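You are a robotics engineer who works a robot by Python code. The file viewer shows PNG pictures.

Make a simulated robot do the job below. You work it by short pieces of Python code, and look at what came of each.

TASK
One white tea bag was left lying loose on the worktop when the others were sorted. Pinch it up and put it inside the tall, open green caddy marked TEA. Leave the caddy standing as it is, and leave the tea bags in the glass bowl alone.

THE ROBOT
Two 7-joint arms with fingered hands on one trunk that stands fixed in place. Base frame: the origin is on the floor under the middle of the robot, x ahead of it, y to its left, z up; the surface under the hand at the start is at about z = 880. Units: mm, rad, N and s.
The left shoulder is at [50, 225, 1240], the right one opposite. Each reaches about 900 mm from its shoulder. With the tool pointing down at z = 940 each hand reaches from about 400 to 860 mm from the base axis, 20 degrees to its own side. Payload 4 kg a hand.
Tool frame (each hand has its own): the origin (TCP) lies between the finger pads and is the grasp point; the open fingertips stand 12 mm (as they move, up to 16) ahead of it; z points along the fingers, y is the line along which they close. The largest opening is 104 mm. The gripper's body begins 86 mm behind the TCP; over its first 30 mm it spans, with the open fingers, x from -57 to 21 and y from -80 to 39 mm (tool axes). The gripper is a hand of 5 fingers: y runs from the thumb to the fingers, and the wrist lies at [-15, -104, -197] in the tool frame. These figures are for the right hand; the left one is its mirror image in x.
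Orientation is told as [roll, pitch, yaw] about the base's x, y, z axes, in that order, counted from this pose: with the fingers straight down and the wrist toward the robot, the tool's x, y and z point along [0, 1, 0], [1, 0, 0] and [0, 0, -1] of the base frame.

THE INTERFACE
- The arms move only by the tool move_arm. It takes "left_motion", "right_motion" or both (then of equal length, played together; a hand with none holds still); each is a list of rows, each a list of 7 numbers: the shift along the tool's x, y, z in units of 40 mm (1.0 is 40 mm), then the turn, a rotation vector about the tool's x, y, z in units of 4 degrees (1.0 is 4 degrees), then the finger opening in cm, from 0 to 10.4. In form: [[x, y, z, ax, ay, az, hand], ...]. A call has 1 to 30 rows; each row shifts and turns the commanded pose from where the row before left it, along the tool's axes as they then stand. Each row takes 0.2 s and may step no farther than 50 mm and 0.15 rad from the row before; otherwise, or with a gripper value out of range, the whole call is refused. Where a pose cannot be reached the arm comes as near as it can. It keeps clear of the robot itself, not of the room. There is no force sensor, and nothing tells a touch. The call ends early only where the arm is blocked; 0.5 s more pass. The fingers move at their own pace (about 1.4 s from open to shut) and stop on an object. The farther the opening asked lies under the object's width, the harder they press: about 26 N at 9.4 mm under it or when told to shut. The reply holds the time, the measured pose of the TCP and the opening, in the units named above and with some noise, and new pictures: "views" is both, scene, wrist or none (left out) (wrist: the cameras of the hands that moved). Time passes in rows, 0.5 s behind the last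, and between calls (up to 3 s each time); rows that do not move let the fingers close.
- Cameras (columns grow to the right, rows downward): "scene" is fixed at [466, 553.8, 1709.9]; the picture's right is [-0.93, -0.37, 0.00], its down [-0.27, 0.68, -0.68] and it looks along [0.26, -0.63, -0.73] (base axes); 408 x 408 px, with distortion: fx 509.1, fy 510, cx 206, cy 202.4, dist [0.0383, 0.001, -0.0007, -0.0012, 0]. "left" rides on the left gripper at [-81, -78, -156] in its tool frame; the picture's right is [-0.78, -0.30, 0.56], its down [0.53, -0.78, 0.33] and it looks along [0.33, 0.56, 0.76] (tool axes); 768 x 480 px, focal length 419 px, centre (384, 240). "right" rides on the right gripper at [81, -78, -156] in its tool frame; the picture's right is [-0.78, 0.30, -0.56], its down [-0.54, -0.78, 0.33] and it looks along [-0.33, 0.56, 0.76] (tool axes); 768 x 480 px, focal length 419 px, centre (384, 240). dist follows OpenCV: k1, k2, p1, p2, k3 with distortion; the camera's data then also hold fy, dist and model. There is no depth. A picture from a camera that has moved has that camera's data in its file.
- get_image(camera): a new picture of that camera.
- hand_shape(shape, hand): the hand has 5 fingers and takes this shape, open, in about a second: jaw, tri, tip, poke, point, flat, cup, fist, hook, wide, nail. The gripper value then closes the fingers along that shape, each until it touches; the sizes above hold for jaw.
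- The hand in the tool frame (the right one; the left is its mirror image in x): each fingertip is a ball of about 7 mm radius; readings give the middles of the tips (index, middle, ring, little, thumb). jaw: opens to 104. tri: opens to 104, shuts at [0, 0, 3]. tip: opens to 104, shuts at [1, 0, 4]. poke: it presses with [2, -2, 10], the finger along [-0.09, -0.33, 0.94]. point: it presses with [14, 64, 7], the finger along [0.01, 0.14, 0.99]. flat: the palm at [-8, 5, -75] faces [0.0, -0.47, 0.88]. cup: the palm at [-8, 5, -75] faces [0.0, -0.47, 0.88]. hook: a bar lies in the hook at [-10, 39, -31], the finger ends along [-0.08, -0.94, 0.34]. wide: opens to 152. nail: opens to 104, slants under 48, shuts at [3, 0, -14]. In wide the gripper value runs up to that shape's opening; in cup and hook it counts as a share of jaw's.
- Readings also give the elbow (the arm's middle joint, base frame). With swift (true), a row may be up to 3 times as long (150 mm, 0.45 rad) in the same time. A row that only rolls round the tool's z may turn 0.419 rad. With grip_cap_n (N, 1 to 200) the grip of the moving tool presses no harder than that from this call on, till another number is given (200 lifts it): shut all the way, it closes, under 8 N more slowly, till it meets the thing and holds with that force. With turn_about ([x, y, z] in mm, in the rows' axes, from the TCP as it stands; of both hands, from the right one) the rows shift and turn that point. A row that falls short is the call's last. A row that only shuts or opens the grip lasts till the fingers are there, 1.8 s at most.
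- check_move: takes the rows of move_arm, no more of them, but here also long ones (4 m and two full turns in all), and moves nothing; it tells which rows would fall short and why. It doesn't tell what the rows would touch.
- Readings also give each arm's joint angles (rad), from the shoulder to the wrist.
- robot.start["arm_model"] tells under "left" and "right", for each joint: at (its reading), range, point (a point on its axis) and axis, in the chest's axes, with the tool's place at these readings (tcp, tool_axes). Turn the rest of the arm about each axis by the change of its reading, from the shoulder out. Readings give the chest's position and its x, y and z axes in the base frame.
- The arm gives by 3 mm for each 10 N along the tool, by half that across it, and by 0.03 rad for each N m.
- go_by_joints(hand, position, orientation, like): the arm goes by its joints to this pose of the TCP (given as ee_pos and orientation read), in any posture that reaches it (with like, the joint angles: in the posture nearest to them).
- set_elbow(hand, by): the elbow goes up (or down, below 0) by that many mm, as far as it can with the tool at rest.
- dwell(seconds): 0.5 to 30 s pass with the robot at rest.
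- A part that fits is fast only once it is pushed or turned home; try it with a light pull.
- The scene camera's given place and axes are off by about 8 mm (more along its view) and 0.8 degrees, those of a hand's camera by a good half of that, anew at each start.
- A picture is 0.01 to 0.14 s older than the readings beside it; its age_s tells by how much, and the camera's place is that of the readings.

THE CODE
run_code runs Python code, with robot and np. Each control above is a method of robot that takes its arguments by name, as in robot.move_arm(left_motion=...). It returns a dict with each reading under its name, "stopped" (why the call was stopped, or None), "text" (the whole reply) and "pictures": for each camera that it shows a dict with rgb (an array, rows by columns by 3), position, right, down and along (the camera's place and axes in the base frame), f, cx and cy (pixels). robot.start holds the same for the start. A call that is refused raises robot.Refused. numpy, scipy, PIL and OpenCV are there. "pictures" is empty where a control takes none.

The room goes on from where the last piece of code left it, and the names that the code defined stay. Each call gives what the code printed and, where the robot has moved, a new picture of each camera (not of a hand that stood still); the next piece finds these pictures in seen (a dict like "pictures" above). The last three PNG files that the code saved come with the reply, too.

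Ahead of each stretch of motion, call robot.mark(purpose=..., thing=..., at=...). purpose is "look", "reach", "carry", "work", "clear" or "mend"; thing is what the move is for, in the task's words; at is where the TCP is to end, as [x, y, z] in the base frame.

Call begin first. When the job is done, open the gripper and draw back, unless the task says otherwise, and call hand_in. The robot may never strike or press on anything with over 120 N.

Request:
begin()

```text
The code runs in /workdir/runs/start0.
time: 0.0
left_ee_pos: [467.0, 240.4, 1287.1]
left_orientation: [-0.001, -0.001, 0.0]
left_finger_gap: 103.5
left_shape: jaw
left_fingertips: [[-6.6, 57.6, 3.0], [10.7, 58.4, 4.4], [27.4, 60.2, -0.3], [42.9, 56.0, -18.6], [-0.3, -58.7, 1.5]]
left_joint angles: [-0.244, 2.276, 0.73, 2.018, 1.854, -1.148, 0.909]
left_elbow: [122.9, 484.7, 1467.2]
right_ee_pos: [562.7, -185.4, 1285.9]
right_orientation: [0.0, 0.0, -0.005]
right_finger_gap: 103.5
right_shape: jaw
right_fingertips: [[6.4, 58.3, 3.6], [-11.5, 58.9, 4.0], [-28.1, 59.1, 0.3], [-42.2, 56.7, -19.4], [0.2, -59.3, 2.5]]
right_joint angles: [1.99, 0.768, -1.407, 1.717, -1.731, 1.599, -2.206]
right_elbow: [291.6, -450.7, 1349.2]
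chest position: [0.7, -1.0, 1240.8]
chest axes: [[1.0, 0.0, 0.0], [0.0, 1.0, 0.0], [0.0, 0.0, 1.0]]
at 0 s; pictures: scene, right, left
```

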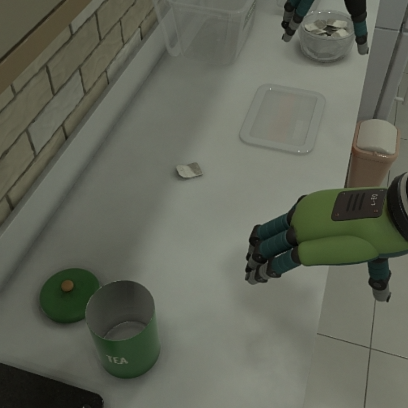

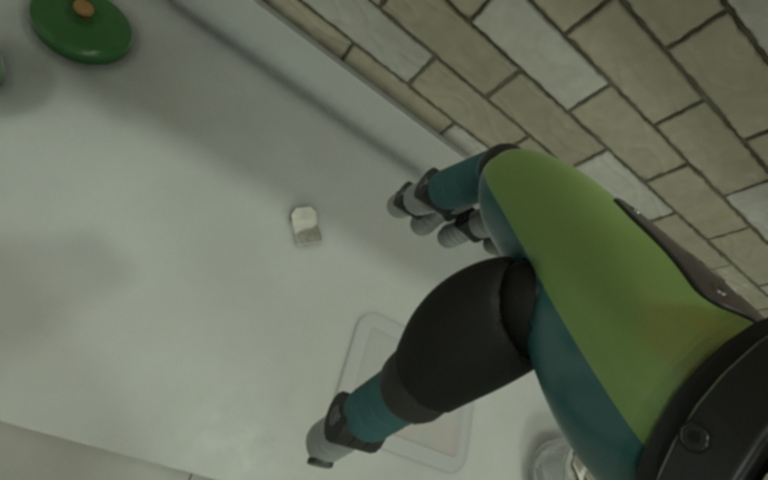

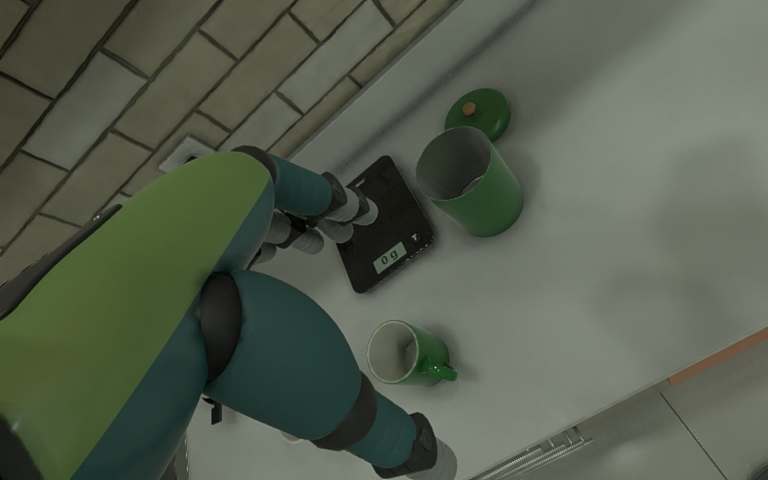

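```python
from PIL import Image
import cv2
S=robot.start
print(S.keys())
P=S['pictures']
for k,v in P.items():
    print(k,{a:(b if a!='rgb' else b.shape) for a,b in v.items()})
print(S['arm_model'])
def crop(p,box,s,name):
    im=Image.fromarray(p['rgb']).crop(box)
    im=im.resize((im.width*s,im.height*s),Image.BICUBIC); im.save(name)
crop(P['scene'],(0,0,408,408),3,'a.png')
crop(P['scene'],(160,145,220,195),14,'b.png')
crop(P['right'],(270,190,340,260),12,'c.png')
```

```text
dict_keys(['stopped', 'text', 'time', 'left_ee_pos', 'left_orientation', 'left_finger_gap', 'left_shape', 'left_fingertips', 'left_joint angles', 'left_elbow', 'right_ee_pos', 'right_orientation', 'right_finger_gap', 'right_shape', 'right_fingertips', 'right_joint angles', 'right_elbow', 'chest position', 'chest axes', 'pictures', 'arm_model'])
scene {'position': array([ 466. ,  553.8, 1709.9]), 'right': array([-0.9278, -0.3731,  0.    ]), 'down': array([-0.2721,  0.6766, -0.6842]), 'along': array([ 0.2553, -0.6348, -0.7293]), 'f': 509.1, 'cx': 206.0, 'cy': 202.4, 'fy': 510.0, 'dist': array([ 0.0383,  0.001 , -0.0007, -0.0012,  0.    ]), 'model': 'radial', 'age_s': 0.043, 'rgb': (408, 408, 3)}
right {'position': array([ 485. , -103. , 1441.9]), 'right': array([ 0.2944, -0.7762,  0.5574]), 'down': array([-0.778 , -0.5334, -0.332 ]), 'along': array([ 0.5551, -0.3359, -0.761 ]), 'f': 419.1, 'cx': 384.0, 'cy': 240.0, 'age_s': 0.029, 'rgb': (480, 768, 3)}
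left {'position': array([ 388.1,  159.1, 1441.9]), 'right': array([-0.2946, -0.7765, -0.557 ]), 'down': array([-0.7765,  0.5342, -0.3341]), 'along': array([ 0.557 ,  0.3341, -0.7603]), 'f': 419.1, 'cx': 384.0, 'cy': 240.0, 'age_s': 0.034, 'rgb': (480, 768, 3)}
{'left': {'at': [-0.24504, 2.27556, 0.73007, 2.01743, 1.85389, -1.14773, 0.90862], 'range': [[-1.15192, 2.96706], [-0.40143, 2.56563], [-2.56563, 2.56563], [0.03491, 2.51327], [-2.86234, 2.86234], [-2.00713, 2.00713], [-3.00197, 3.00197]], 'point': [[50.0, 155.0, 0.0], [50.0, 225.0, 0.0], [66.5, 305.0, 66.0], [121.9, 483.0, 226.2], [205.5, 417.1, 241.3], [361.5, 255.8, 243.6], [394.6, 255.8, 199.7]], 'axis': [[0.0, -1.0, 0.0], [0.9701, 0.0, -0.2426], [-0.1572, -0.7617, -0.6285], [0.5093, 0.4828, -0.7124], [-0.6953, 0.7187, -0.01], [-0.6292, -0.6153, -0.4748], [-0.6022, -0.0002, 0.7984]], 'slides': [False, False, False, False, False, False, False], 'tcp': [466.1, 240.8, 46.4], 'tool_axes': [[-0.0006, 1.0, -0.0002], [1.0, 0.0006, 0.0004], [0.0004, -0.0002, -1.0]]}, 'right': {'at': [1.98933, 0.76777, -1.40743, 1.71705, -1.73119, 1.59855, -2.20679], 'range': [[-1.15192, 2.96706], [-0.40143, 2.56563], [-2.56563, 2.56563], [0.03491, 2.51327], [-2.86234, 2.86234], [-2.00713, 2.00713], [-3.00197, 3.00197]], 'point': [[50.0, -155.0, 0.0], [50.0, -225.0, 0.0], [119.0, -297.9, 30.7], [291.3, -453.9, 110.9], [354.3, -380.7, 158.0], [457.2, -200.5, 243.3], [490.3, -200.5, 199.4]], 'axis': [[0.0, -1.0, 0.0], [0.4064, 0.0, -0.9137], [0.6573, -0.6946, 0.2924], [-0.5042, -0.1171, 0.8556], [0.4583, 0.8034, 0.38], [-0.642, 0.595, -0.4836], [0.6017, 0.0, -0.7987]], 'slides': [False, False, False, False, False, False, False], 'tcp': [561.6, -185.4, 46.1], 'tool_axes': [[0.001, 1.0, 0.0008], [1.0, -0.001, -0.0001], [-0.0001, 0.0008, -1.0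]]}}
at 0 s; pictures: a.png, b.png, c.png
```

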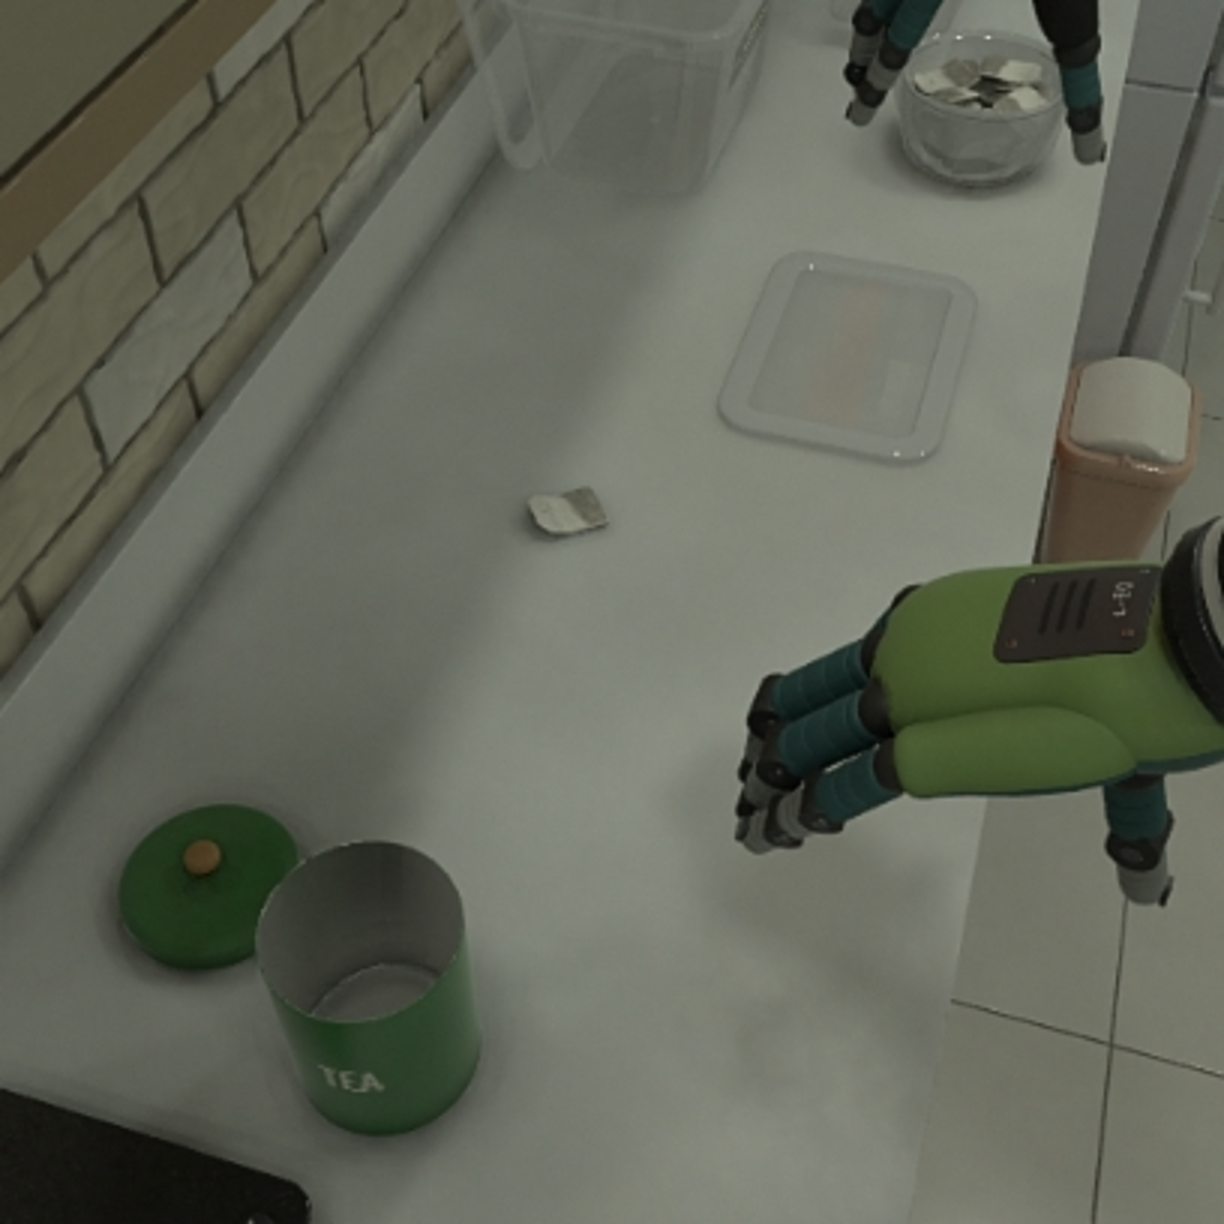

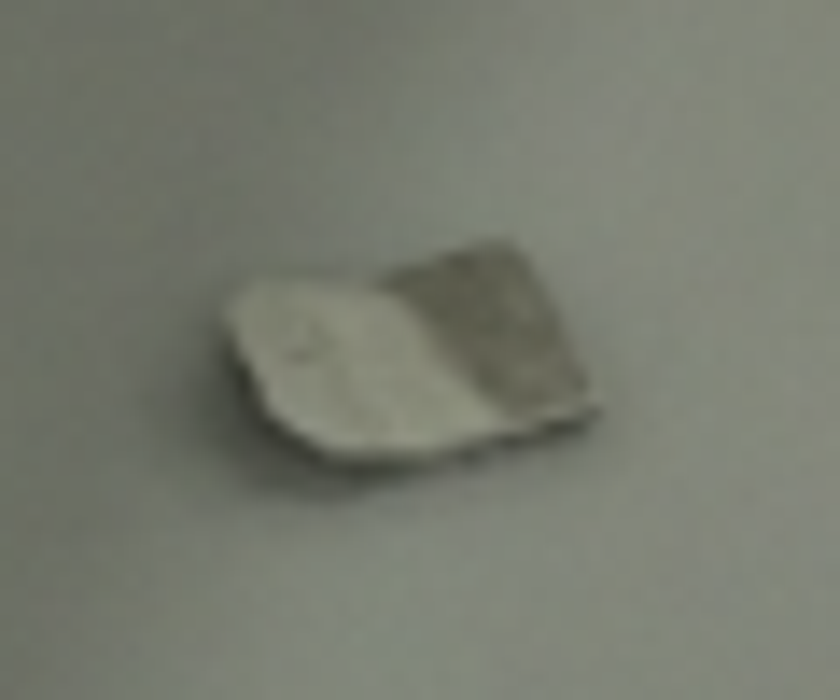

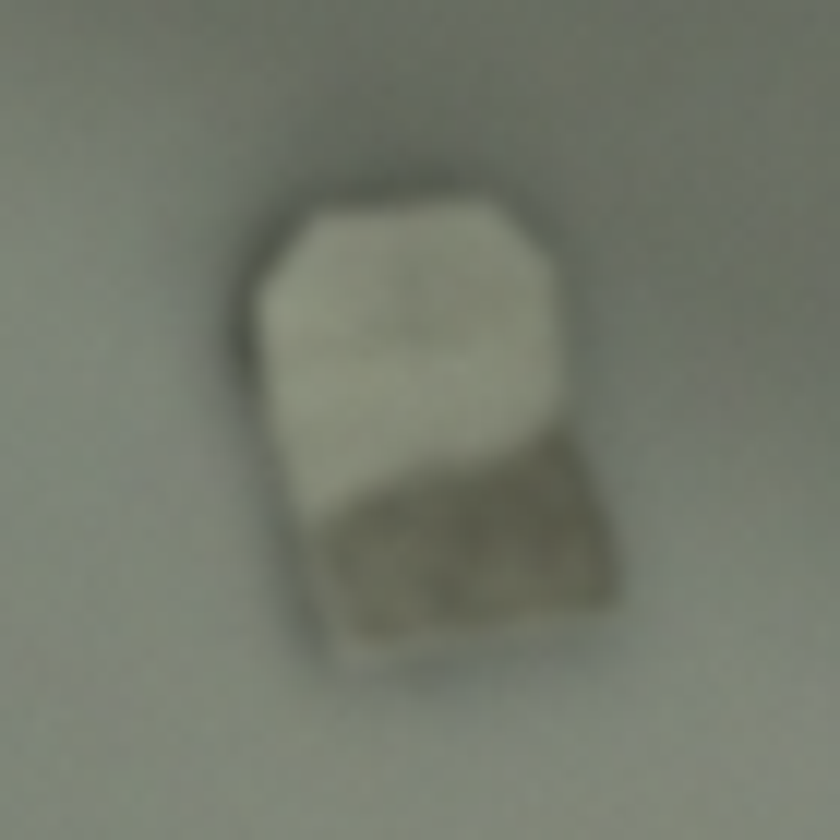

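```python
def ray(p,u,v):
    if 'dist' in p:
        K=np.array([[p['f'],0,p['cx']],[0,p.get('fy',p['f']),p['cy']],[0,0,1.]])
        x,y=cv2.undistortPoints(np.array([[[u,v]]],float),K,np.array(p['dist'],float)).ravel()
    else:
        x=(u-p['cx'])/p['f']; y=(v-p['cy'])/p['f']
    d=x*np.array(p['right'])+y*np.array(p['down'])+np.array(p['along'])
    return np.array(p['position'],float),d/np.linalg.norm(d)
def onz(p,u,v,z):
    o,d=ray(p,u,v); return o+d*(z-o[2])/d[2]
def tri(obs):
    A=np.zeros((3,3));b=np.zeros(3);R=[]
    for p,u,v in obs:
        o,d=ray(p,u,v);M=np.eye(3)-np.outer(d,d);A+=M;b+=M@o;R.append((o,M))
    X=np.linalg.solve(A,b)
    return X,[round(float(np.linalg.norm(M@(X-o))),1) for o,M in R]
def proj(p,X):
    d=np.array(X,float)-p['position'];x=d@p['right']/(d@p['along']);y=d@p['down']/(d@p['along'])
    if 'dist' in p:
        k1,k2,p1,p2,k3=p['dist'];r=x*x+y*y;f=1+k1*r+k2*r*r+k3*r**3
        x,y=x*f+2*p1*x*y+p2*(r+2*x*x),y*f+p1*(r+2*y*y)+2*p2*x*y
    return np.array([p['cx']+p['f']*x,p['cy']+p.get('fy',p['f'])*y])
np.set_printoptions(precision=1,suppress=True)
sc=lambda a,b:(P['scene'],160+a/14-.5,145+b/14-.5)
rc=lambda a,b:(P['right'],270+a/12-.5,190+b/12-.5)
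pairs={'far-bottom corner(-y)':(sc(512,240),rc(622,603)),'bottom corner(+y)':(sc(602,410),rc(338,668)),'shoulder+y':(sc(335,460),rc(255,295)),'top+y':(sc(268,412),rc(315,208)),'top-y':(sc(222,312),rc(490,198)),'sh-y':(sc(255,275),rc(555,262)),'mid-y':(sc(385,283),rc(565,425))}
for k,(a,b) in pairs.items(): print(k,*tri([a,b]),onz(*a,885),onz(*b,885))
print('knob',tri([(P['scene'],67,285.5),(P['right'],83,8),(P['left'],469,108.5)]))
crop(P['left'],(400,70,540,250),6,'a.png')
crop(P['scene'],(30,255,180,390),7,'b.png')
```

```text
far-bottom corner(-y) [ 806.3 -240.1  920.7] [4.7, 4.7] [ 826.8 -279.6  885. ] [ 822.5 -247.8  885. ]
bottom corner(+y) [ 779.6 -213.3  916.2] [4.3, 4.3] [ 796.6 -246.3  885. ] [ 791.9 -218.6  885. ]
shoulder+y [ 813.4 -182.5  920.9] [3.7, 3.7] [ 833.3 -218.6  885. ] [ 831.4 -186.9  885. ]
top+y [ 824.8 -182.8  926.8] [3.9, 3.9] [ 848.3 -225.   885. ] [ 847.5 -188.1  885. ]
top-y [ 840.8 -201.   926.6] [4.2, 4.2] [ 865.5 -244.5  885. ] [ 864.1 -207.5  885. ]
sh-y [ 839.9 -212.4  924.9] [4.6, 4.6] [ 864.1 -255.   885. ] [ 861.4 -219.2  885. ]
mid-y [ 822.4 -223.5  920.6] [3.8, 3.8] [ 842.7 -261.5  885. ] [ 840.7 -230.4  885. ]
knob (array([888.9, 164.9, 931.2]), [5.9, 1.9, 6.1])
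at 0 s; pictures: a.png, b.png
```

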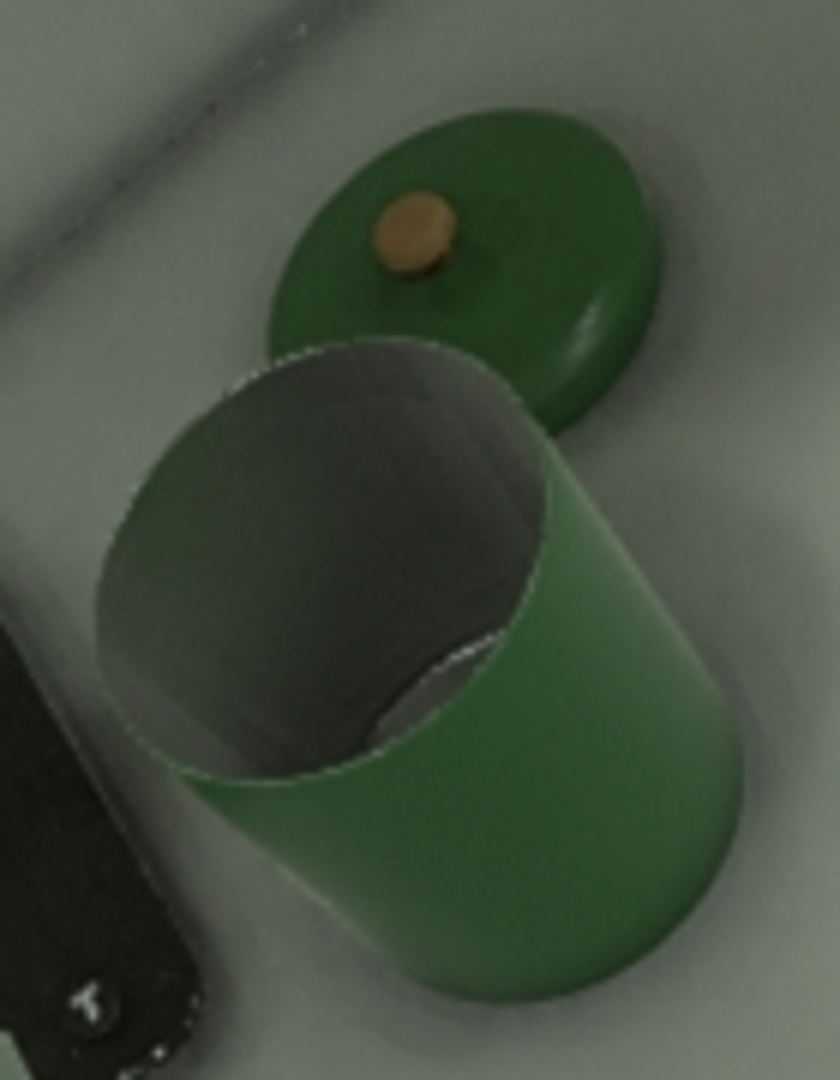

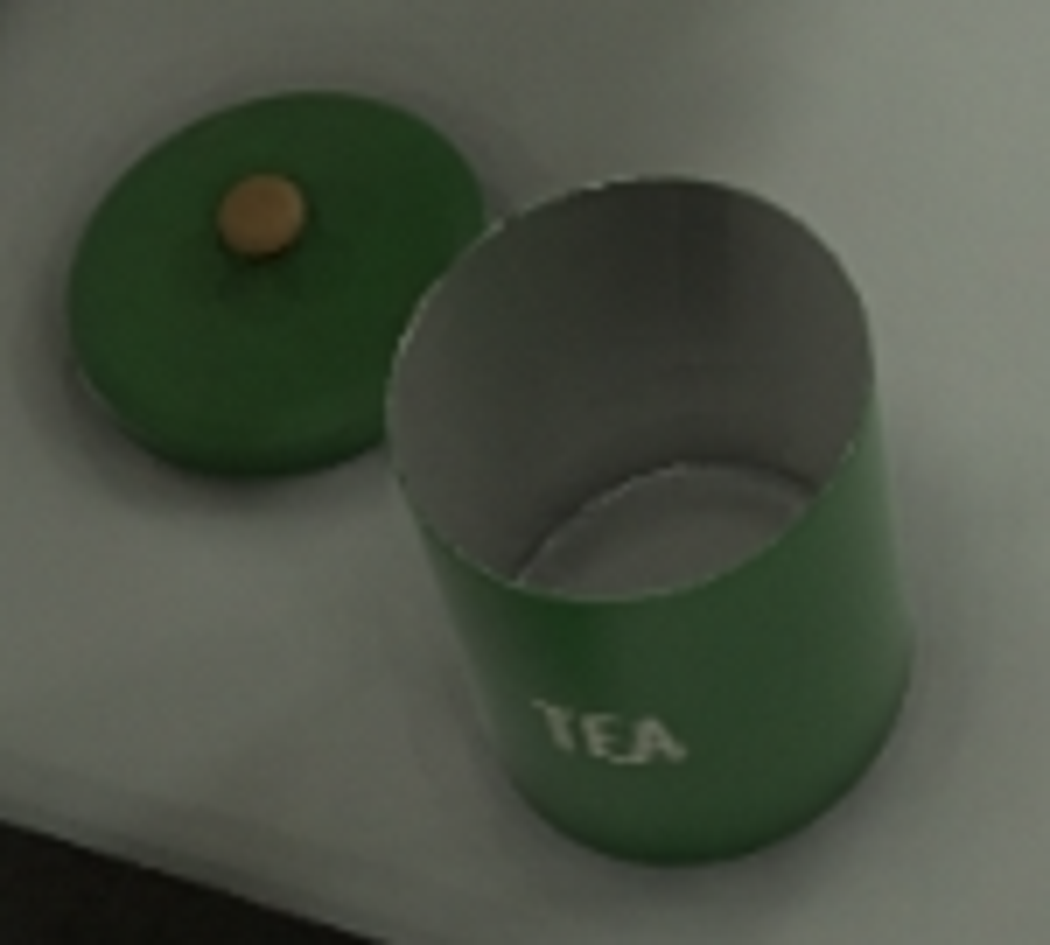

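```python
from scipy.optimize import least_squares
L6=lambda a,b:(400+a/6-.5,70+b/6-.5)
S7=lambda a,b:(30+a/7-.5,255+b/7-.5)
rimL=[L6(*q) for q in [(380,338),(300,352),(235,388),(160,465),(115,545),(97,620),(110,700),(170,765),(260,783),(350,765),(440,710),(510,620),(545,520),(540,435),(500,375),(440,345)]]
rimS=[S7(*q) for q in [(660,177),(580,188),(500,222),(430,290),(390,380),(400,475),(450,548),(520,588),(600,602),(700,585),(790,525),(850,450),(876,370),(855,285),(800,220),(730,185)]]
botL=[L6(*q) for q in [(742,760),(735,830),(690,910),(620,970),(530,1001),(460,995)]]
botS=[S7(*q) for q in [(912,670),(880,750),(820,810),(750,850),(670,864),(590,845),(535,800)]]
def circ(pts,p,z):
    X=np.array([onz(p,u,v,z)[:2] for u,v in pts])
    r=least_squares(lambda q:np.linalg.norm(X-q[:2],axis=1)-q[2],[*X.mean(0),50])
    return r.x,np.std(r.fun)
for z in (990,1010,1020,1030,1040,1050):
    print(z,circ(rimL,P['left'],z),circ(rimS,P['scene'],z))
for z in (870,880,890,900,910):
    print('b',z,circ(botL,P['left'],z),circ(botS,P['scene'],z))
# front edge
for z in (880,900):
    print('R',onz(P['right'],0,421,z),onz(P['right'],210,479,z),'L',onz(P['left'],767,326,z),onz(P['left'],500,465,z),'S',onz(P['scene'],378,2,z),onz(P['scene'],345,185,z),onz(P['scene'],317,333,z))
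crop(P['right'],(300,290,620,480),4,'a.png')
crop(P['scene'],(230,0,380,170),6,'b.png')
Image.fromarray(np.clip(P['right']['rgb']*1.6,0,255).astype('uint8')).resize((1536,960)).save('c.png')
```

```text
990 (array([763.1, 222.3,  56.2]), np.float64(0.6697522581457999)) (array([759.7, 197.3,  55.7]), np.float64(0.43826682851139737))
1010 (array([746.5, 219.5,  53.8]), np.float64(0.6401106445965009)) (array([751.6, 207.2,  54.2]), np.float64(0.4260910588625251))
1020 (array([738.2, 218.1,  52.5]), np.float64(0.6252898378218771)) (array([747.5, 212.2,  53.4]), np.float64(0.4200031740380776))
1030 (array([729.9, 216.7,  51.3]), np.float64(0.61046903104724)) (array([743.4, 217.1,  52.6]), np.float64(0.41391528921364734))
1040 (array([721.6, 215.3,  50. ]), np.float64(0.5956482242726238)) (array([739.3, 222.1,  51.9]), np.float64(0.40782740438920134))
1050 (array([713.3, 213.9,  48.8]), np.float64(0.5808274174979864)) (array([735.3, 227.1,  51.1]), np.float64(0.40173951956477216))
b 870 (array([749.3, 221.2,  53.8]), np.float64(0.17970783278277844)) (array([753.1, 202.9,  53.3]), np.float64(0.5352513730182574))
b 880 (array([743. , 220.1,  52.9]), np.float64(0.17656553810215642)) (array([749.7, 207.1,  52.7]), np.float64(0.5288785741967369))
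b 890 (array([736.7, 219. ,  51.9]), np.float64(0.17342324342154783)) (array([746.3, 211.3,  52. ]), np.float64(0.522505775375256))
b 900 (array([730.4, 217.9,  51. ]), np.float64(0.17028094874100783)) (array([742.9, 215.5,  51.4]), np.float64(0.5161329765537099))
b 910 (array([724.1, 216.8,  50.1]), np.float64(0.167138654060397)) (array([739.5, 219.6,  50.8]), np.float64(0.5097601777322173))
R [464.9 -45.5 880. ] [ 479.9 -254.1  880. ] L [442.   47.4 880. ] [418.2 367.6 880. ] S [  556.4 -1278.8   880. ] [ 479.8 -338.9  880. ] [451.4  55.1 880. ]
R [465.6 -47.5 900. ] [ 480.  -248.7  900. ] L [440.1  51.4 900. ] [417.1 360.2 900. ] S [  554.2 -1234.6   900. ] [ 479.4 -317.4  900. ] [451.8  67.1 900. ]
at 0 s; pictures: a.png, b.png, c.png
```

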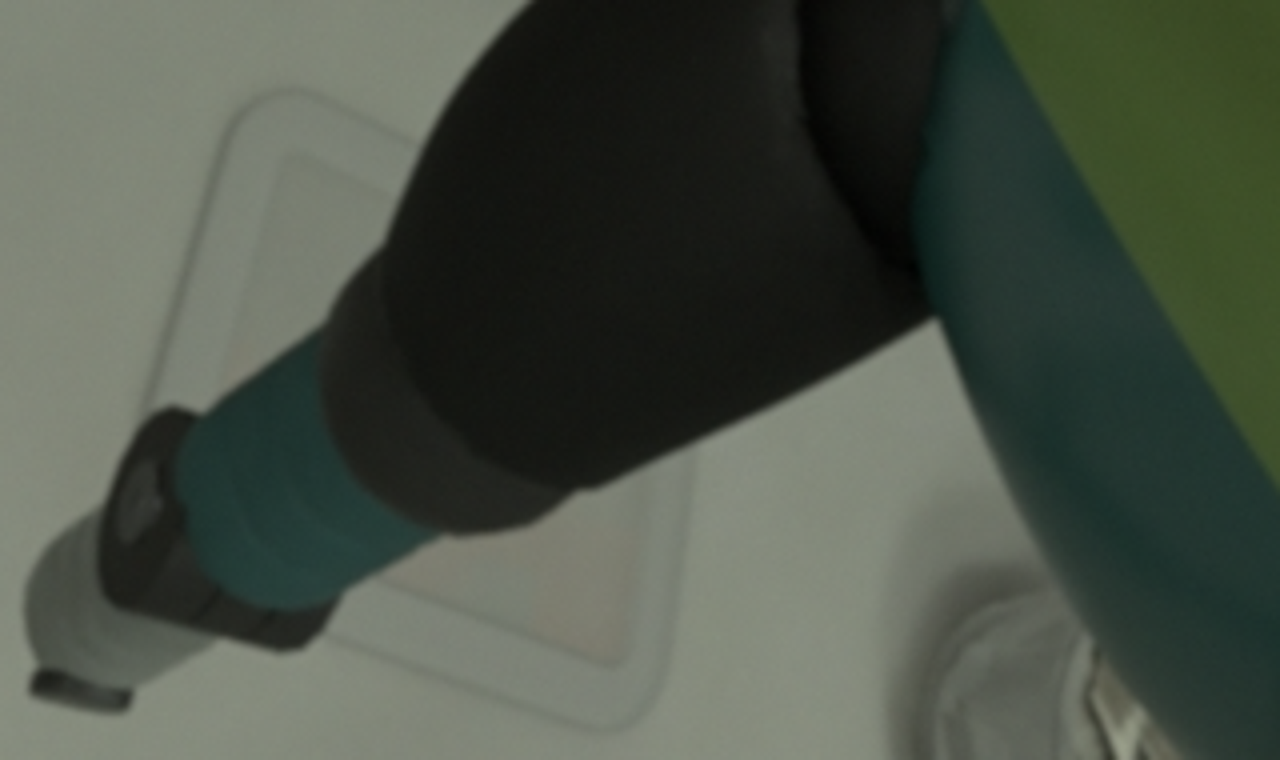

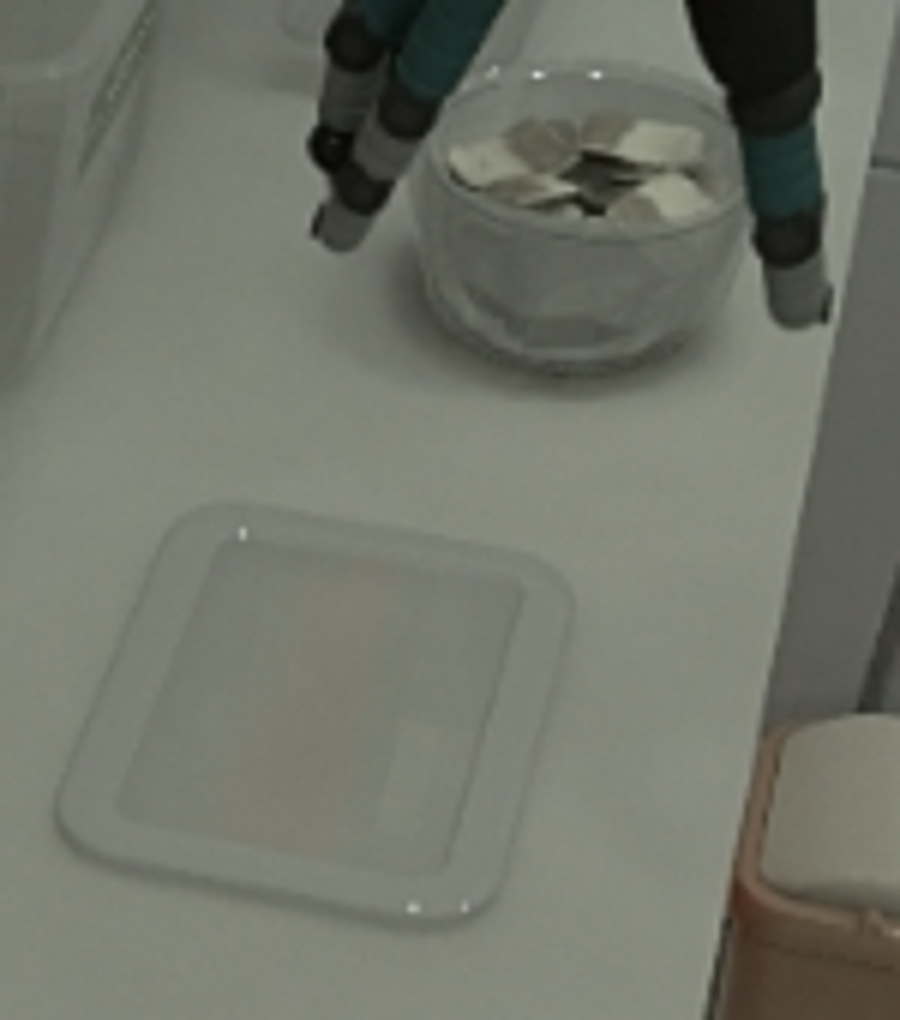

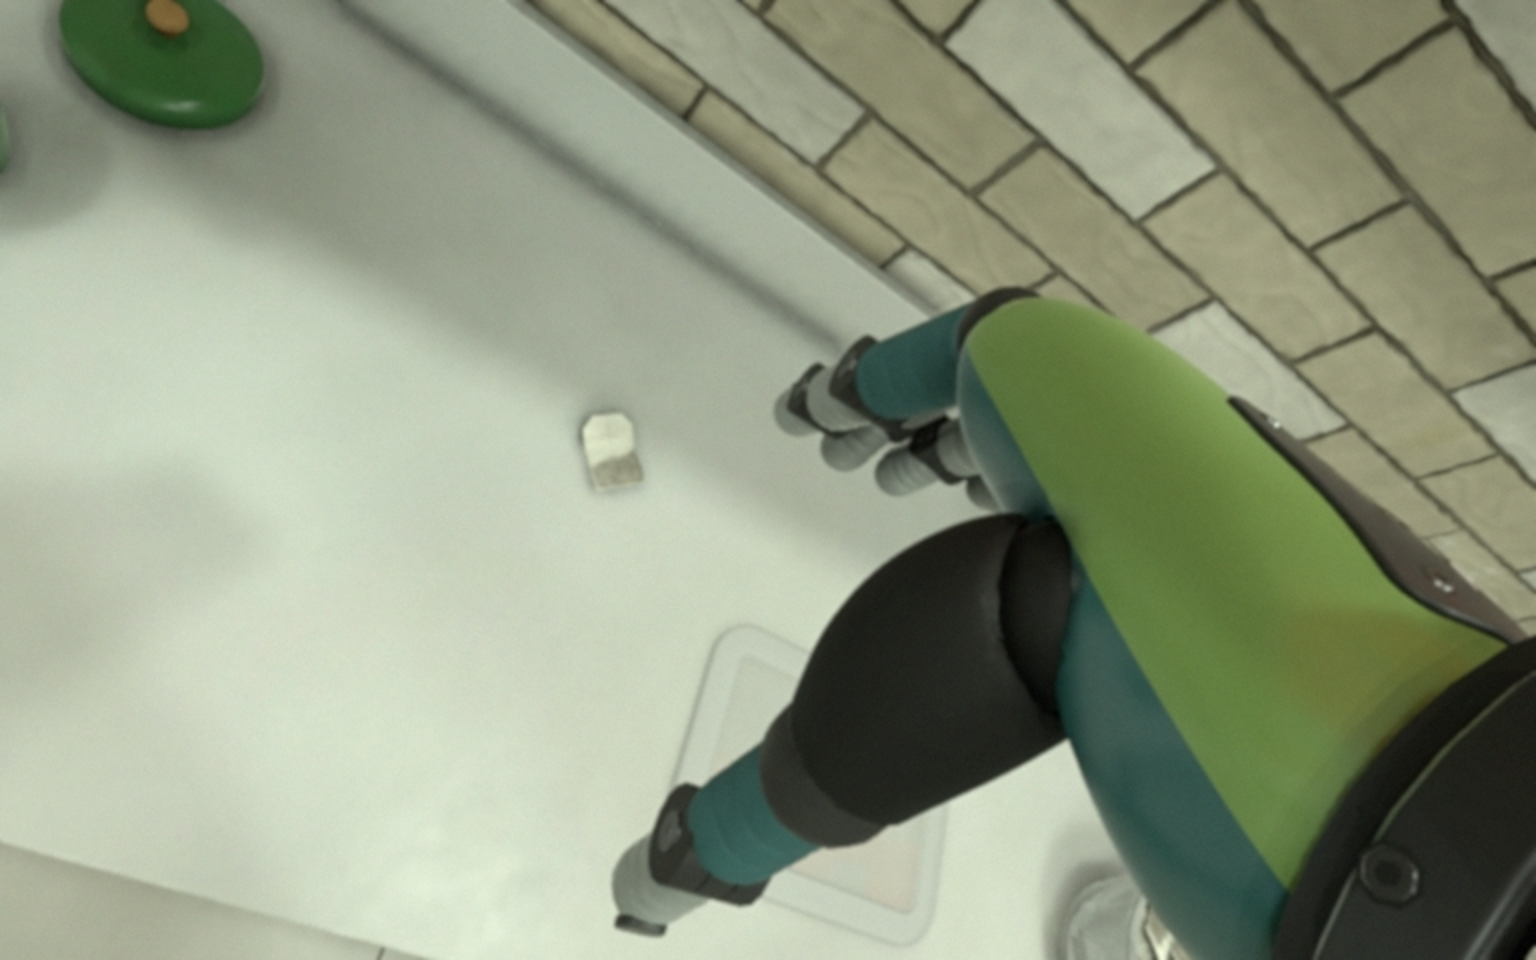

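```python
from scipy.spatial.transform import Rotation as Ro, Slerp
R0=np.array([[0,1,0],[1,0,0],[0,0,-1.]]).T
def Rof(rpy): return Ro.from_euler('xyz',rpy).as_matrix()@R0
def rpy(R): return Ro.from_matrix(R@R0.T).as_euler('xyz')
def Rg(yaw,ly=0,lx=0):
    # ly: lean about tool y (fingers toward +x tool); lx: fingers toward +y tool
    return Rof([0,0,np.radians(yaw)])@Ro.from_euler('y',ly,degrees=True).as_matrix()@Ro.from_euler('x',-lx,degrees=True).as_matrix()
def row(p0,Ra,p1,Rb,g):
    d=Ra.T@(np.array(p1,float)-p0)/40; w=np.degrees(Ro.from_matrix(Ra.T@Rb).as_rotvec())/4
    return [*map(float,d),*map(float,w),float(g)]
cp=np.array(S['right_ee_pos'],float); cR=Rof(S['right_orientation'])
for yaw,ly,lx in [(-47,0,0),(-47,10,0),(-47,20,0),(-47,30,0),(-47,15,8),(-30,10,5),(0,0,0),(0,0,10),(43,0,0),(43,-25,0)]:
    r=robot.check_move(right_motion=[row(cp,cR,[828,-222,892],Rg(yaw,ly,lx),6)])
    print(yaw,ly,lx,r['text'])
```

```text
-47 0 0 right hand would fall short: row 1 (row 1: the arm is stretched; short by 40.0 mm and 0.07 rad; no clear posture reaches the last pose from here)
right fingertips at the last pose, as now bent (base frame): [[871.0, -259.0, 889.0], [859.0, -271.0, 888.0], [847.0, -283.0, 892.0], [835.0, -292.0, 911.0], [787.0, -178.0, 890.0]]
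-47 10 0 right hand would fall short: row 1 (row 1: the arm is stretched; short by 10.0 mm and 0.017 rad; no clear posture reaches the last pose from here)
right fingertips at the last pose, as now bent (base frame): [[871.0, -259.0, 890.0], [860.0, -271.0, 886.0], [847.0, -283.0, 887.0], [833.0, -293.0, 903.0], [787.0, -177.0, 890.0]]
-47 20 0 every row is in reach
right fingertips at the last pose, as now bent (base frame): [[872.0, -258.0, 891.0], [861.0, -270.0, 885.0], [848.0, -282.0, 882.0], [832.0, -294.0, 895.0], [787.0, -177.0, 890.0]]
-47 30 0 every row is in reach
right fingertips at the last pose, as now bent (base frame): [[872.0, -258.0, 892.0], [862.0, -269.0, 883.0], [850.0, -280.0, 878.0], [832.0, -294.0, 887.0], [787.0, -177.0, 890.0]]
-47 15 8 every row is in reach
right fingertips at the last pose, as now bent (base frame): [[870.0, -260.0, 899.0], [859.0, -272.0, 893.0], [846.0, -283.0, 893.0], [829.0, -293.0, 907.0], [789.0, -176.0, 882.0]]
-30 10 5 every row is in reach
right fingertips at the last pose, as now bent (base frame): [[880.0, -245.0, 895.0], [873.0, -260.0, 891.0], [864.0, -275.0, 892.0], [852.0, -288.0, 908.0], [777.0, -190.0, 885.0]]
0 0 0 right hand would fall short: row 1 (row 1: joint 7 at its end (1 is at the shoulder); short by 11.0 mm and 0.0 rad; no clear posture reaches the last pose from here; it does with the tool turned by [0.0, -0.524, 0.0] rad about the base axes)
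right fingertips at the last pose, as now bent (base frame): [[885.0, -214.0, 889.0], [886.0, -231.0, 888.0], [886.0, -248.0, 892.0], [884.0, -263.0, 911.0], [768.0, -221.0, 890.0]]
0 0 10 every row is in reach
right fingertips at the last pose, as now bent (base frame): [[885.0, -214.0, 899.0], [886.0, -231.0, 898.0], [885.0, -248.0, 902.0], [880.0, -263.0, 921.0], [769.0, -221.0, 880.0]]
43 0 0 right hand would fall short: row 1 (row 1: joint 7 at its end (1 is at the shoulder); short by 191.0 mm and 0.297 rad; no clear posture reaches the last pose from here)
right fingertips at the last pose, as now bent (base frame): [[865.0, -177.0, 889.0], [878.0, -188.0, 888.0], [889.0, -201.0, 892.0], [898.0, -213.0, 911.0], [784.0, -261.0, 890.0]]
43 -25 0 right hand would fall short: row 1 (row 1: joint 7 at its end (1 is at the shoulder); short by 104.0 mm and 0.192 rad; another posture of the arm reaches the last pose)
right fingertips at the last pose, as now bent (base frame): [[866.0, -178.0, 887.0], [878.0, -189.0, 893.0], [887.0, -199.0, 904.0], [890.0, -204.0, 928.0], [785.0, -262.0, 890.0]]
at 0 s; pictures: scene
```

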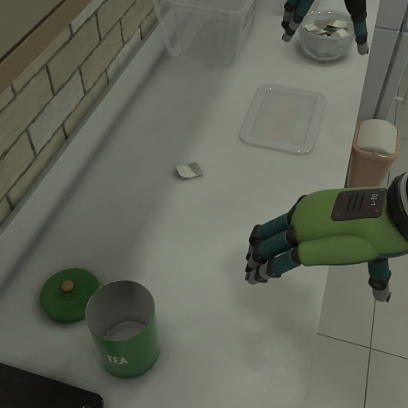

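```python
from scipy.interpolate import CubicSpline
def plan(p0,Ra,g0,way,n,ease=True):
    # way: list of (p,R,g); smooth path through them, n rows
    ps=np.array([p0]+[w[0] for w in way],float); Rs=Ro.from_matrix([Ra]+[w[1] for w in way]); gs=[g0]+[w[2] for w in way]
    d=np.r_[0,np.cumsum(np.maximum(np.linalg.norm(np.diff(ps,axis=0),axis=1),1e-3))]; d/=d[-1]
    cs=CubicSpline(d,ps,bc_type='natural'); sl=Slerp(d,Rs)
    t=np.arange(1,n+1)/n
    s=np.clip(0.4*t+0.6*(3*t**2-2*t**3),0,1) if ease else t
    rows=[];p=ps[0];R=Ra;pts=[]
    for si in s:
        q=cs(si);Q=sl(si).as_matrix();rows.append(row(p,R,q,Q,np.interp(si,d,gs)));p,R=q,Q;pts.append(q)
    return rows,np.array(pts)
def brief(r):
    print({k:r[k] for k in r if k in('stopped','time','right_ee_pos','right_orientation','right_finger_gap','right_shape','right_fingertips','right_joint angles','right_elbow')})
cp=np.array([562.5,-185.4,1286.0]); cR=Rof([0,0,-0.002]); cg=10.4
tp=np.array([815,-230,965.]); tR=Rg(-45,16,0)
rows,pts=plan(cp,cR,cg,[(tp,tR,10.4)],12)
c=robot.check_move(right_motion=rows);print(c['text'])
if 'every row is in reach' in c['text']:
    robot.mark(purpose='reach',thing='loose white tea bag',at=tp.tolist())
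    r1=robot.move_arm(right_motion=rows,views='both');brief(r1);cp,cR=tp,tR
    print(rpy(tR).round(3).tolist())
```

```text
every row is in reach
right fingertips at the last pose, as now bent (base frame): [[860.0, -266.0, 964.0], [849.0, -278.0, 958.0], [837.0, -290.0, 957.0], [821.0, -303.0, 971.0], [773.0, -188.0, 963.0]]
{'stopped': None, 'time': 2.9, 'right_ee_pos': [814.1, -229.7, 963.9], 'right_orientation': [0.281, 0.001, -0.779], 'right_finger_gap': 103.7, 'right_shape': 'jaw', 'right_fingertips': [[6.4, 58.3, 3.6], [-11.5, 58.9, 4.0], [-28.1, 59.1, 0.3], [-42.2, 56.7, -19.4], [0.2, -59.3, 2.5]], 'right_joint angles': [1.435, 0.33, -1.578, 0.745, -2.215, 1.023, -1.641], 'right_elbow': [387.2, -317.5, 1191.3]}
[0.279, 0.0, -0.785]
at 3 s; pictures: scene, right
```

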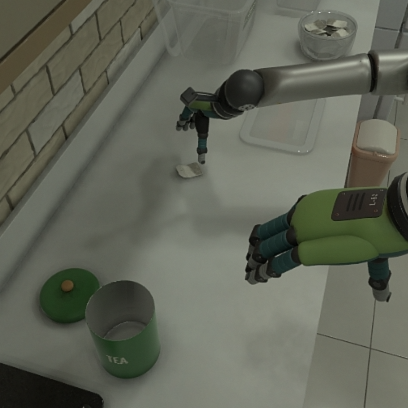

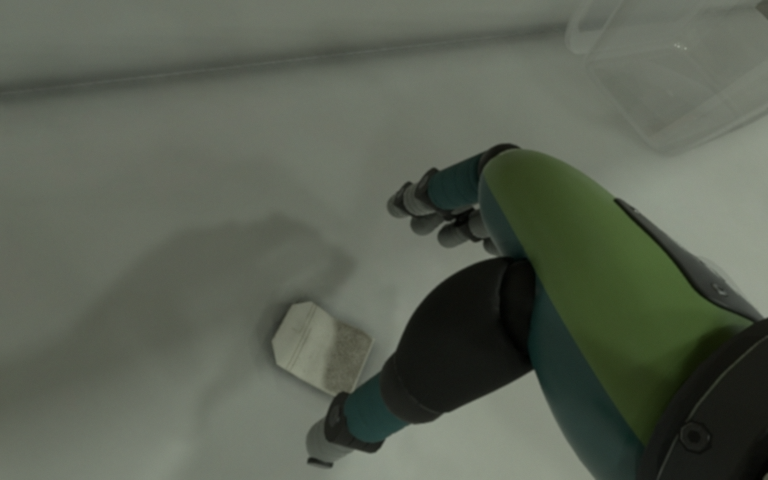

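```python
Q=seen
def crop2(p,box,s,name,gain=1.0,lo=0):
    a=np.clip((p['rgb'].astype(float)-lo)*gain,0,255).astype('uint8')
    im=Image.fromarray(a).crop(box); im=im.resize((im.width*s,im.height*s),Image.BICUBIC); im.save(name)
def avg(cam,n=6):
    ims=[robot.get_image(camera=cam)['pictures'][cam] for i in range(n)]
    p=dict(ims[0]);p['rgb']=np.mean([i['rgb'] for i in ims],0)
    for k in('position','right','down','along'): p[k]=np.mean([i[k] for i in ims],0)
    return p
W1=avg('right'); S1=avg('scene')
print({k:v.round(4).tolist() for k,v in W1.items() if k in('position','right','down','along')})
crop2(W1,(255,285,395,415),8,'a.png',2.4,50)
crop2(S1,(160,80,260,195),9,'b.png',1.8,20)
crop2(W1,(290,150,520,480),3,'c.png',1.6,0)
```

```text
{'position': [783.3, -148.5, 1136.1], 'right': [-0.422, -0.8486, 0.3191], 'down': [-0.8494, 0.2472, -0.4661], 'along': [0.3167, -0.4677, -0.8251]}
at 3 s; pictures: a.png, b.png, c.png
```

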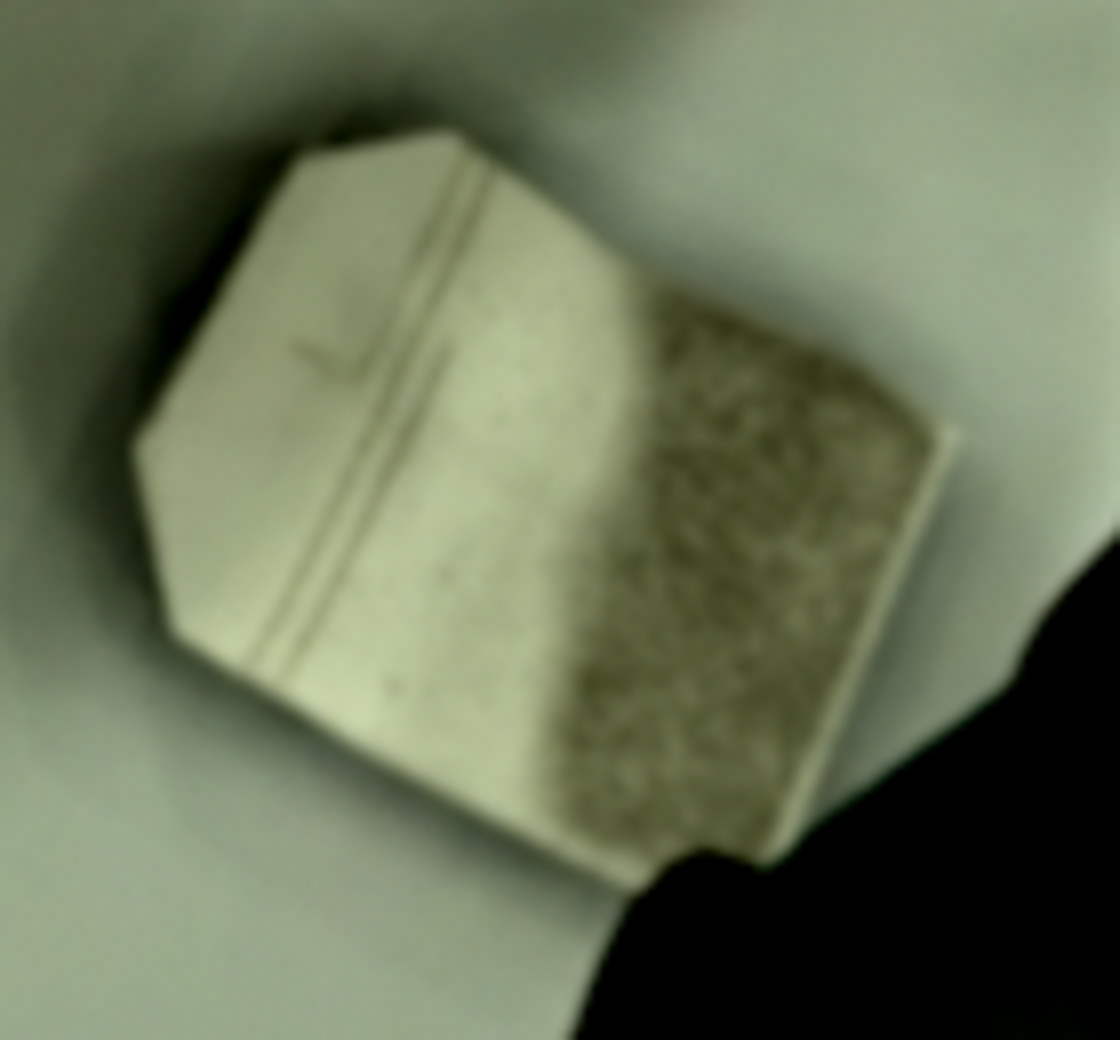

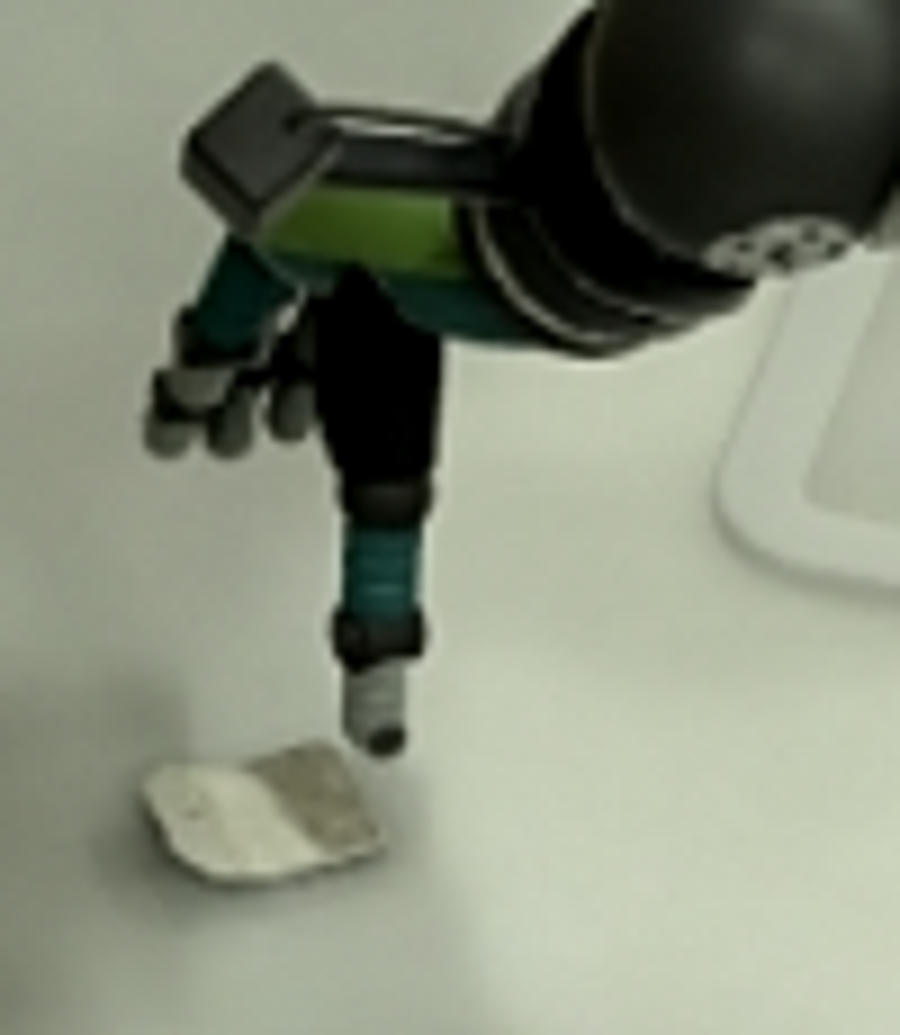

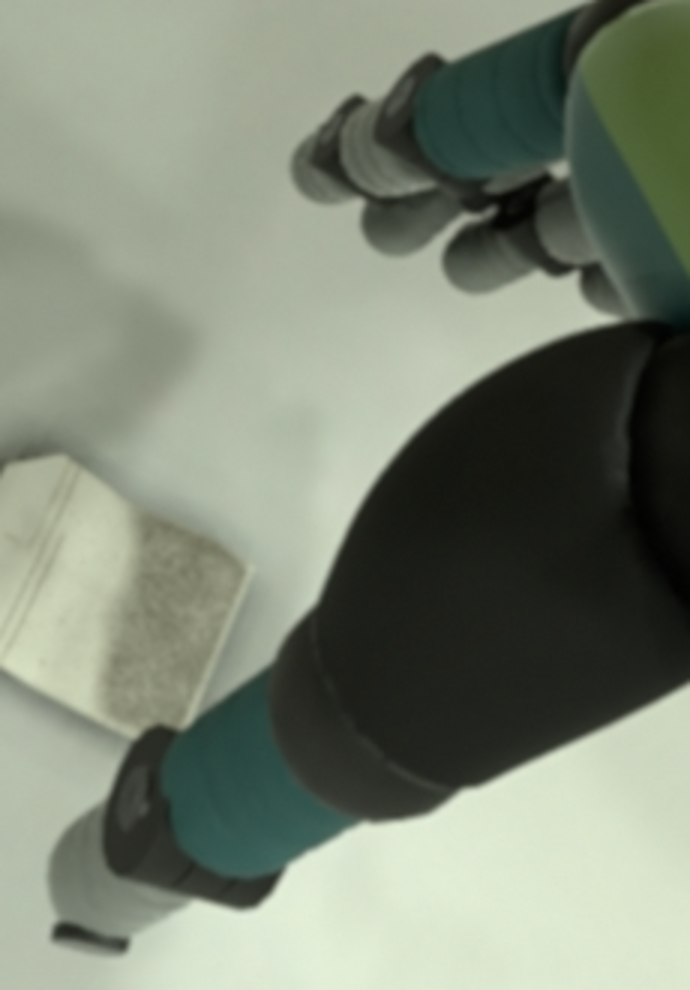

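```python
from PIL import ImageDraw
w8=lambda a,b:(W1,255+a/8-.5,285+b/8-.5)
cor={'bot-y':(w8(957,428),rc(622,603),sc(512,240)),'sh+y':(w8(172,632),rc(255,295),sc(335,460)),'top+y':(w8(132,450),rc(315,208),sc(268,412)),'top-y':(w8(300,157),rc(490,198),sc(222,312)),'sh-y':(w8(452,128),rc(555,262),sc(255,275)),'mid-y':(w8(635,268),rc(565,425),sc(385,283))}
for k,(a,b,c) in cor.items(): print(k,*tri([a,b]),*tri([a,c]))
def tips(r,h): 
    R=Rof(r[h+'_orientation']);return np.array(r[h+'_ee_pos'])+np.array(r[h+'_fingertips'])@R.T
def over(p,box,s,Xs,name,rad=7,gain=1.6):
    a=np.clip(p['rgb']*gain,0,255).astype('uint8');im=Image.fromarray(a).crop(box);im=im.resize((im.width*s,im.height*s),Image.BICUBIC);d=ImageDraw.Draw(im)
    for X in Xs:
        u=(proj(p,X)+.5-box[:2])*s; rr=rad*p['f']/((X-p['position'])@p['along'])*s
        d.ellipse([u[0]-rr,u[1]-rr,u[0]+rr,u[1]+rr],outline='red');d.ellipse([u[0]-1,u[1]-1,u[0]+1,u[1]+1],fill='red')
    im.save(name)
over(W1,(290,170,510,480),4,tips(r1,'right'),'a.png')
over(S1,(160,100,230,185),12,tips(r1,'right'),'b.png')
over(S1,(235,220,405,315),7,tips(S,'left'),'c.png')
```

```text
bot-y [ 815.2 -245.7  898.1] [1.3, 1.3] [ 810.  -235.9  927.3] [1.9, 1.9]
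sh+y [ 822.9 -186.6  899. ] [1.8, 1.8] [ 818.5 -185.2  920.5] [1.0, 1.0]
top+y [ 833.9 -186.8  906.4] [1.9, 1.9] [ 829.2 -185.3  927.1] [0.4, 0.4]
top-y [ 848.9 -204.6  908.1] [1.4, 1.4] [ 843.  -200.2  930.8] [0.3, 0.3]
sh-y [ 847.9 -216.2  905.9] [1.3, 1.3] [ 841.5 -209.9  931.1] [0.3, 0.3]
mid-y [ 836.7 -229.8  892. ] [1.0, 1.0] [ 826.8 -220.2  926.1] [2.9, 2.9]
at 3 s; pictures: a.png, b.png, c.png
```

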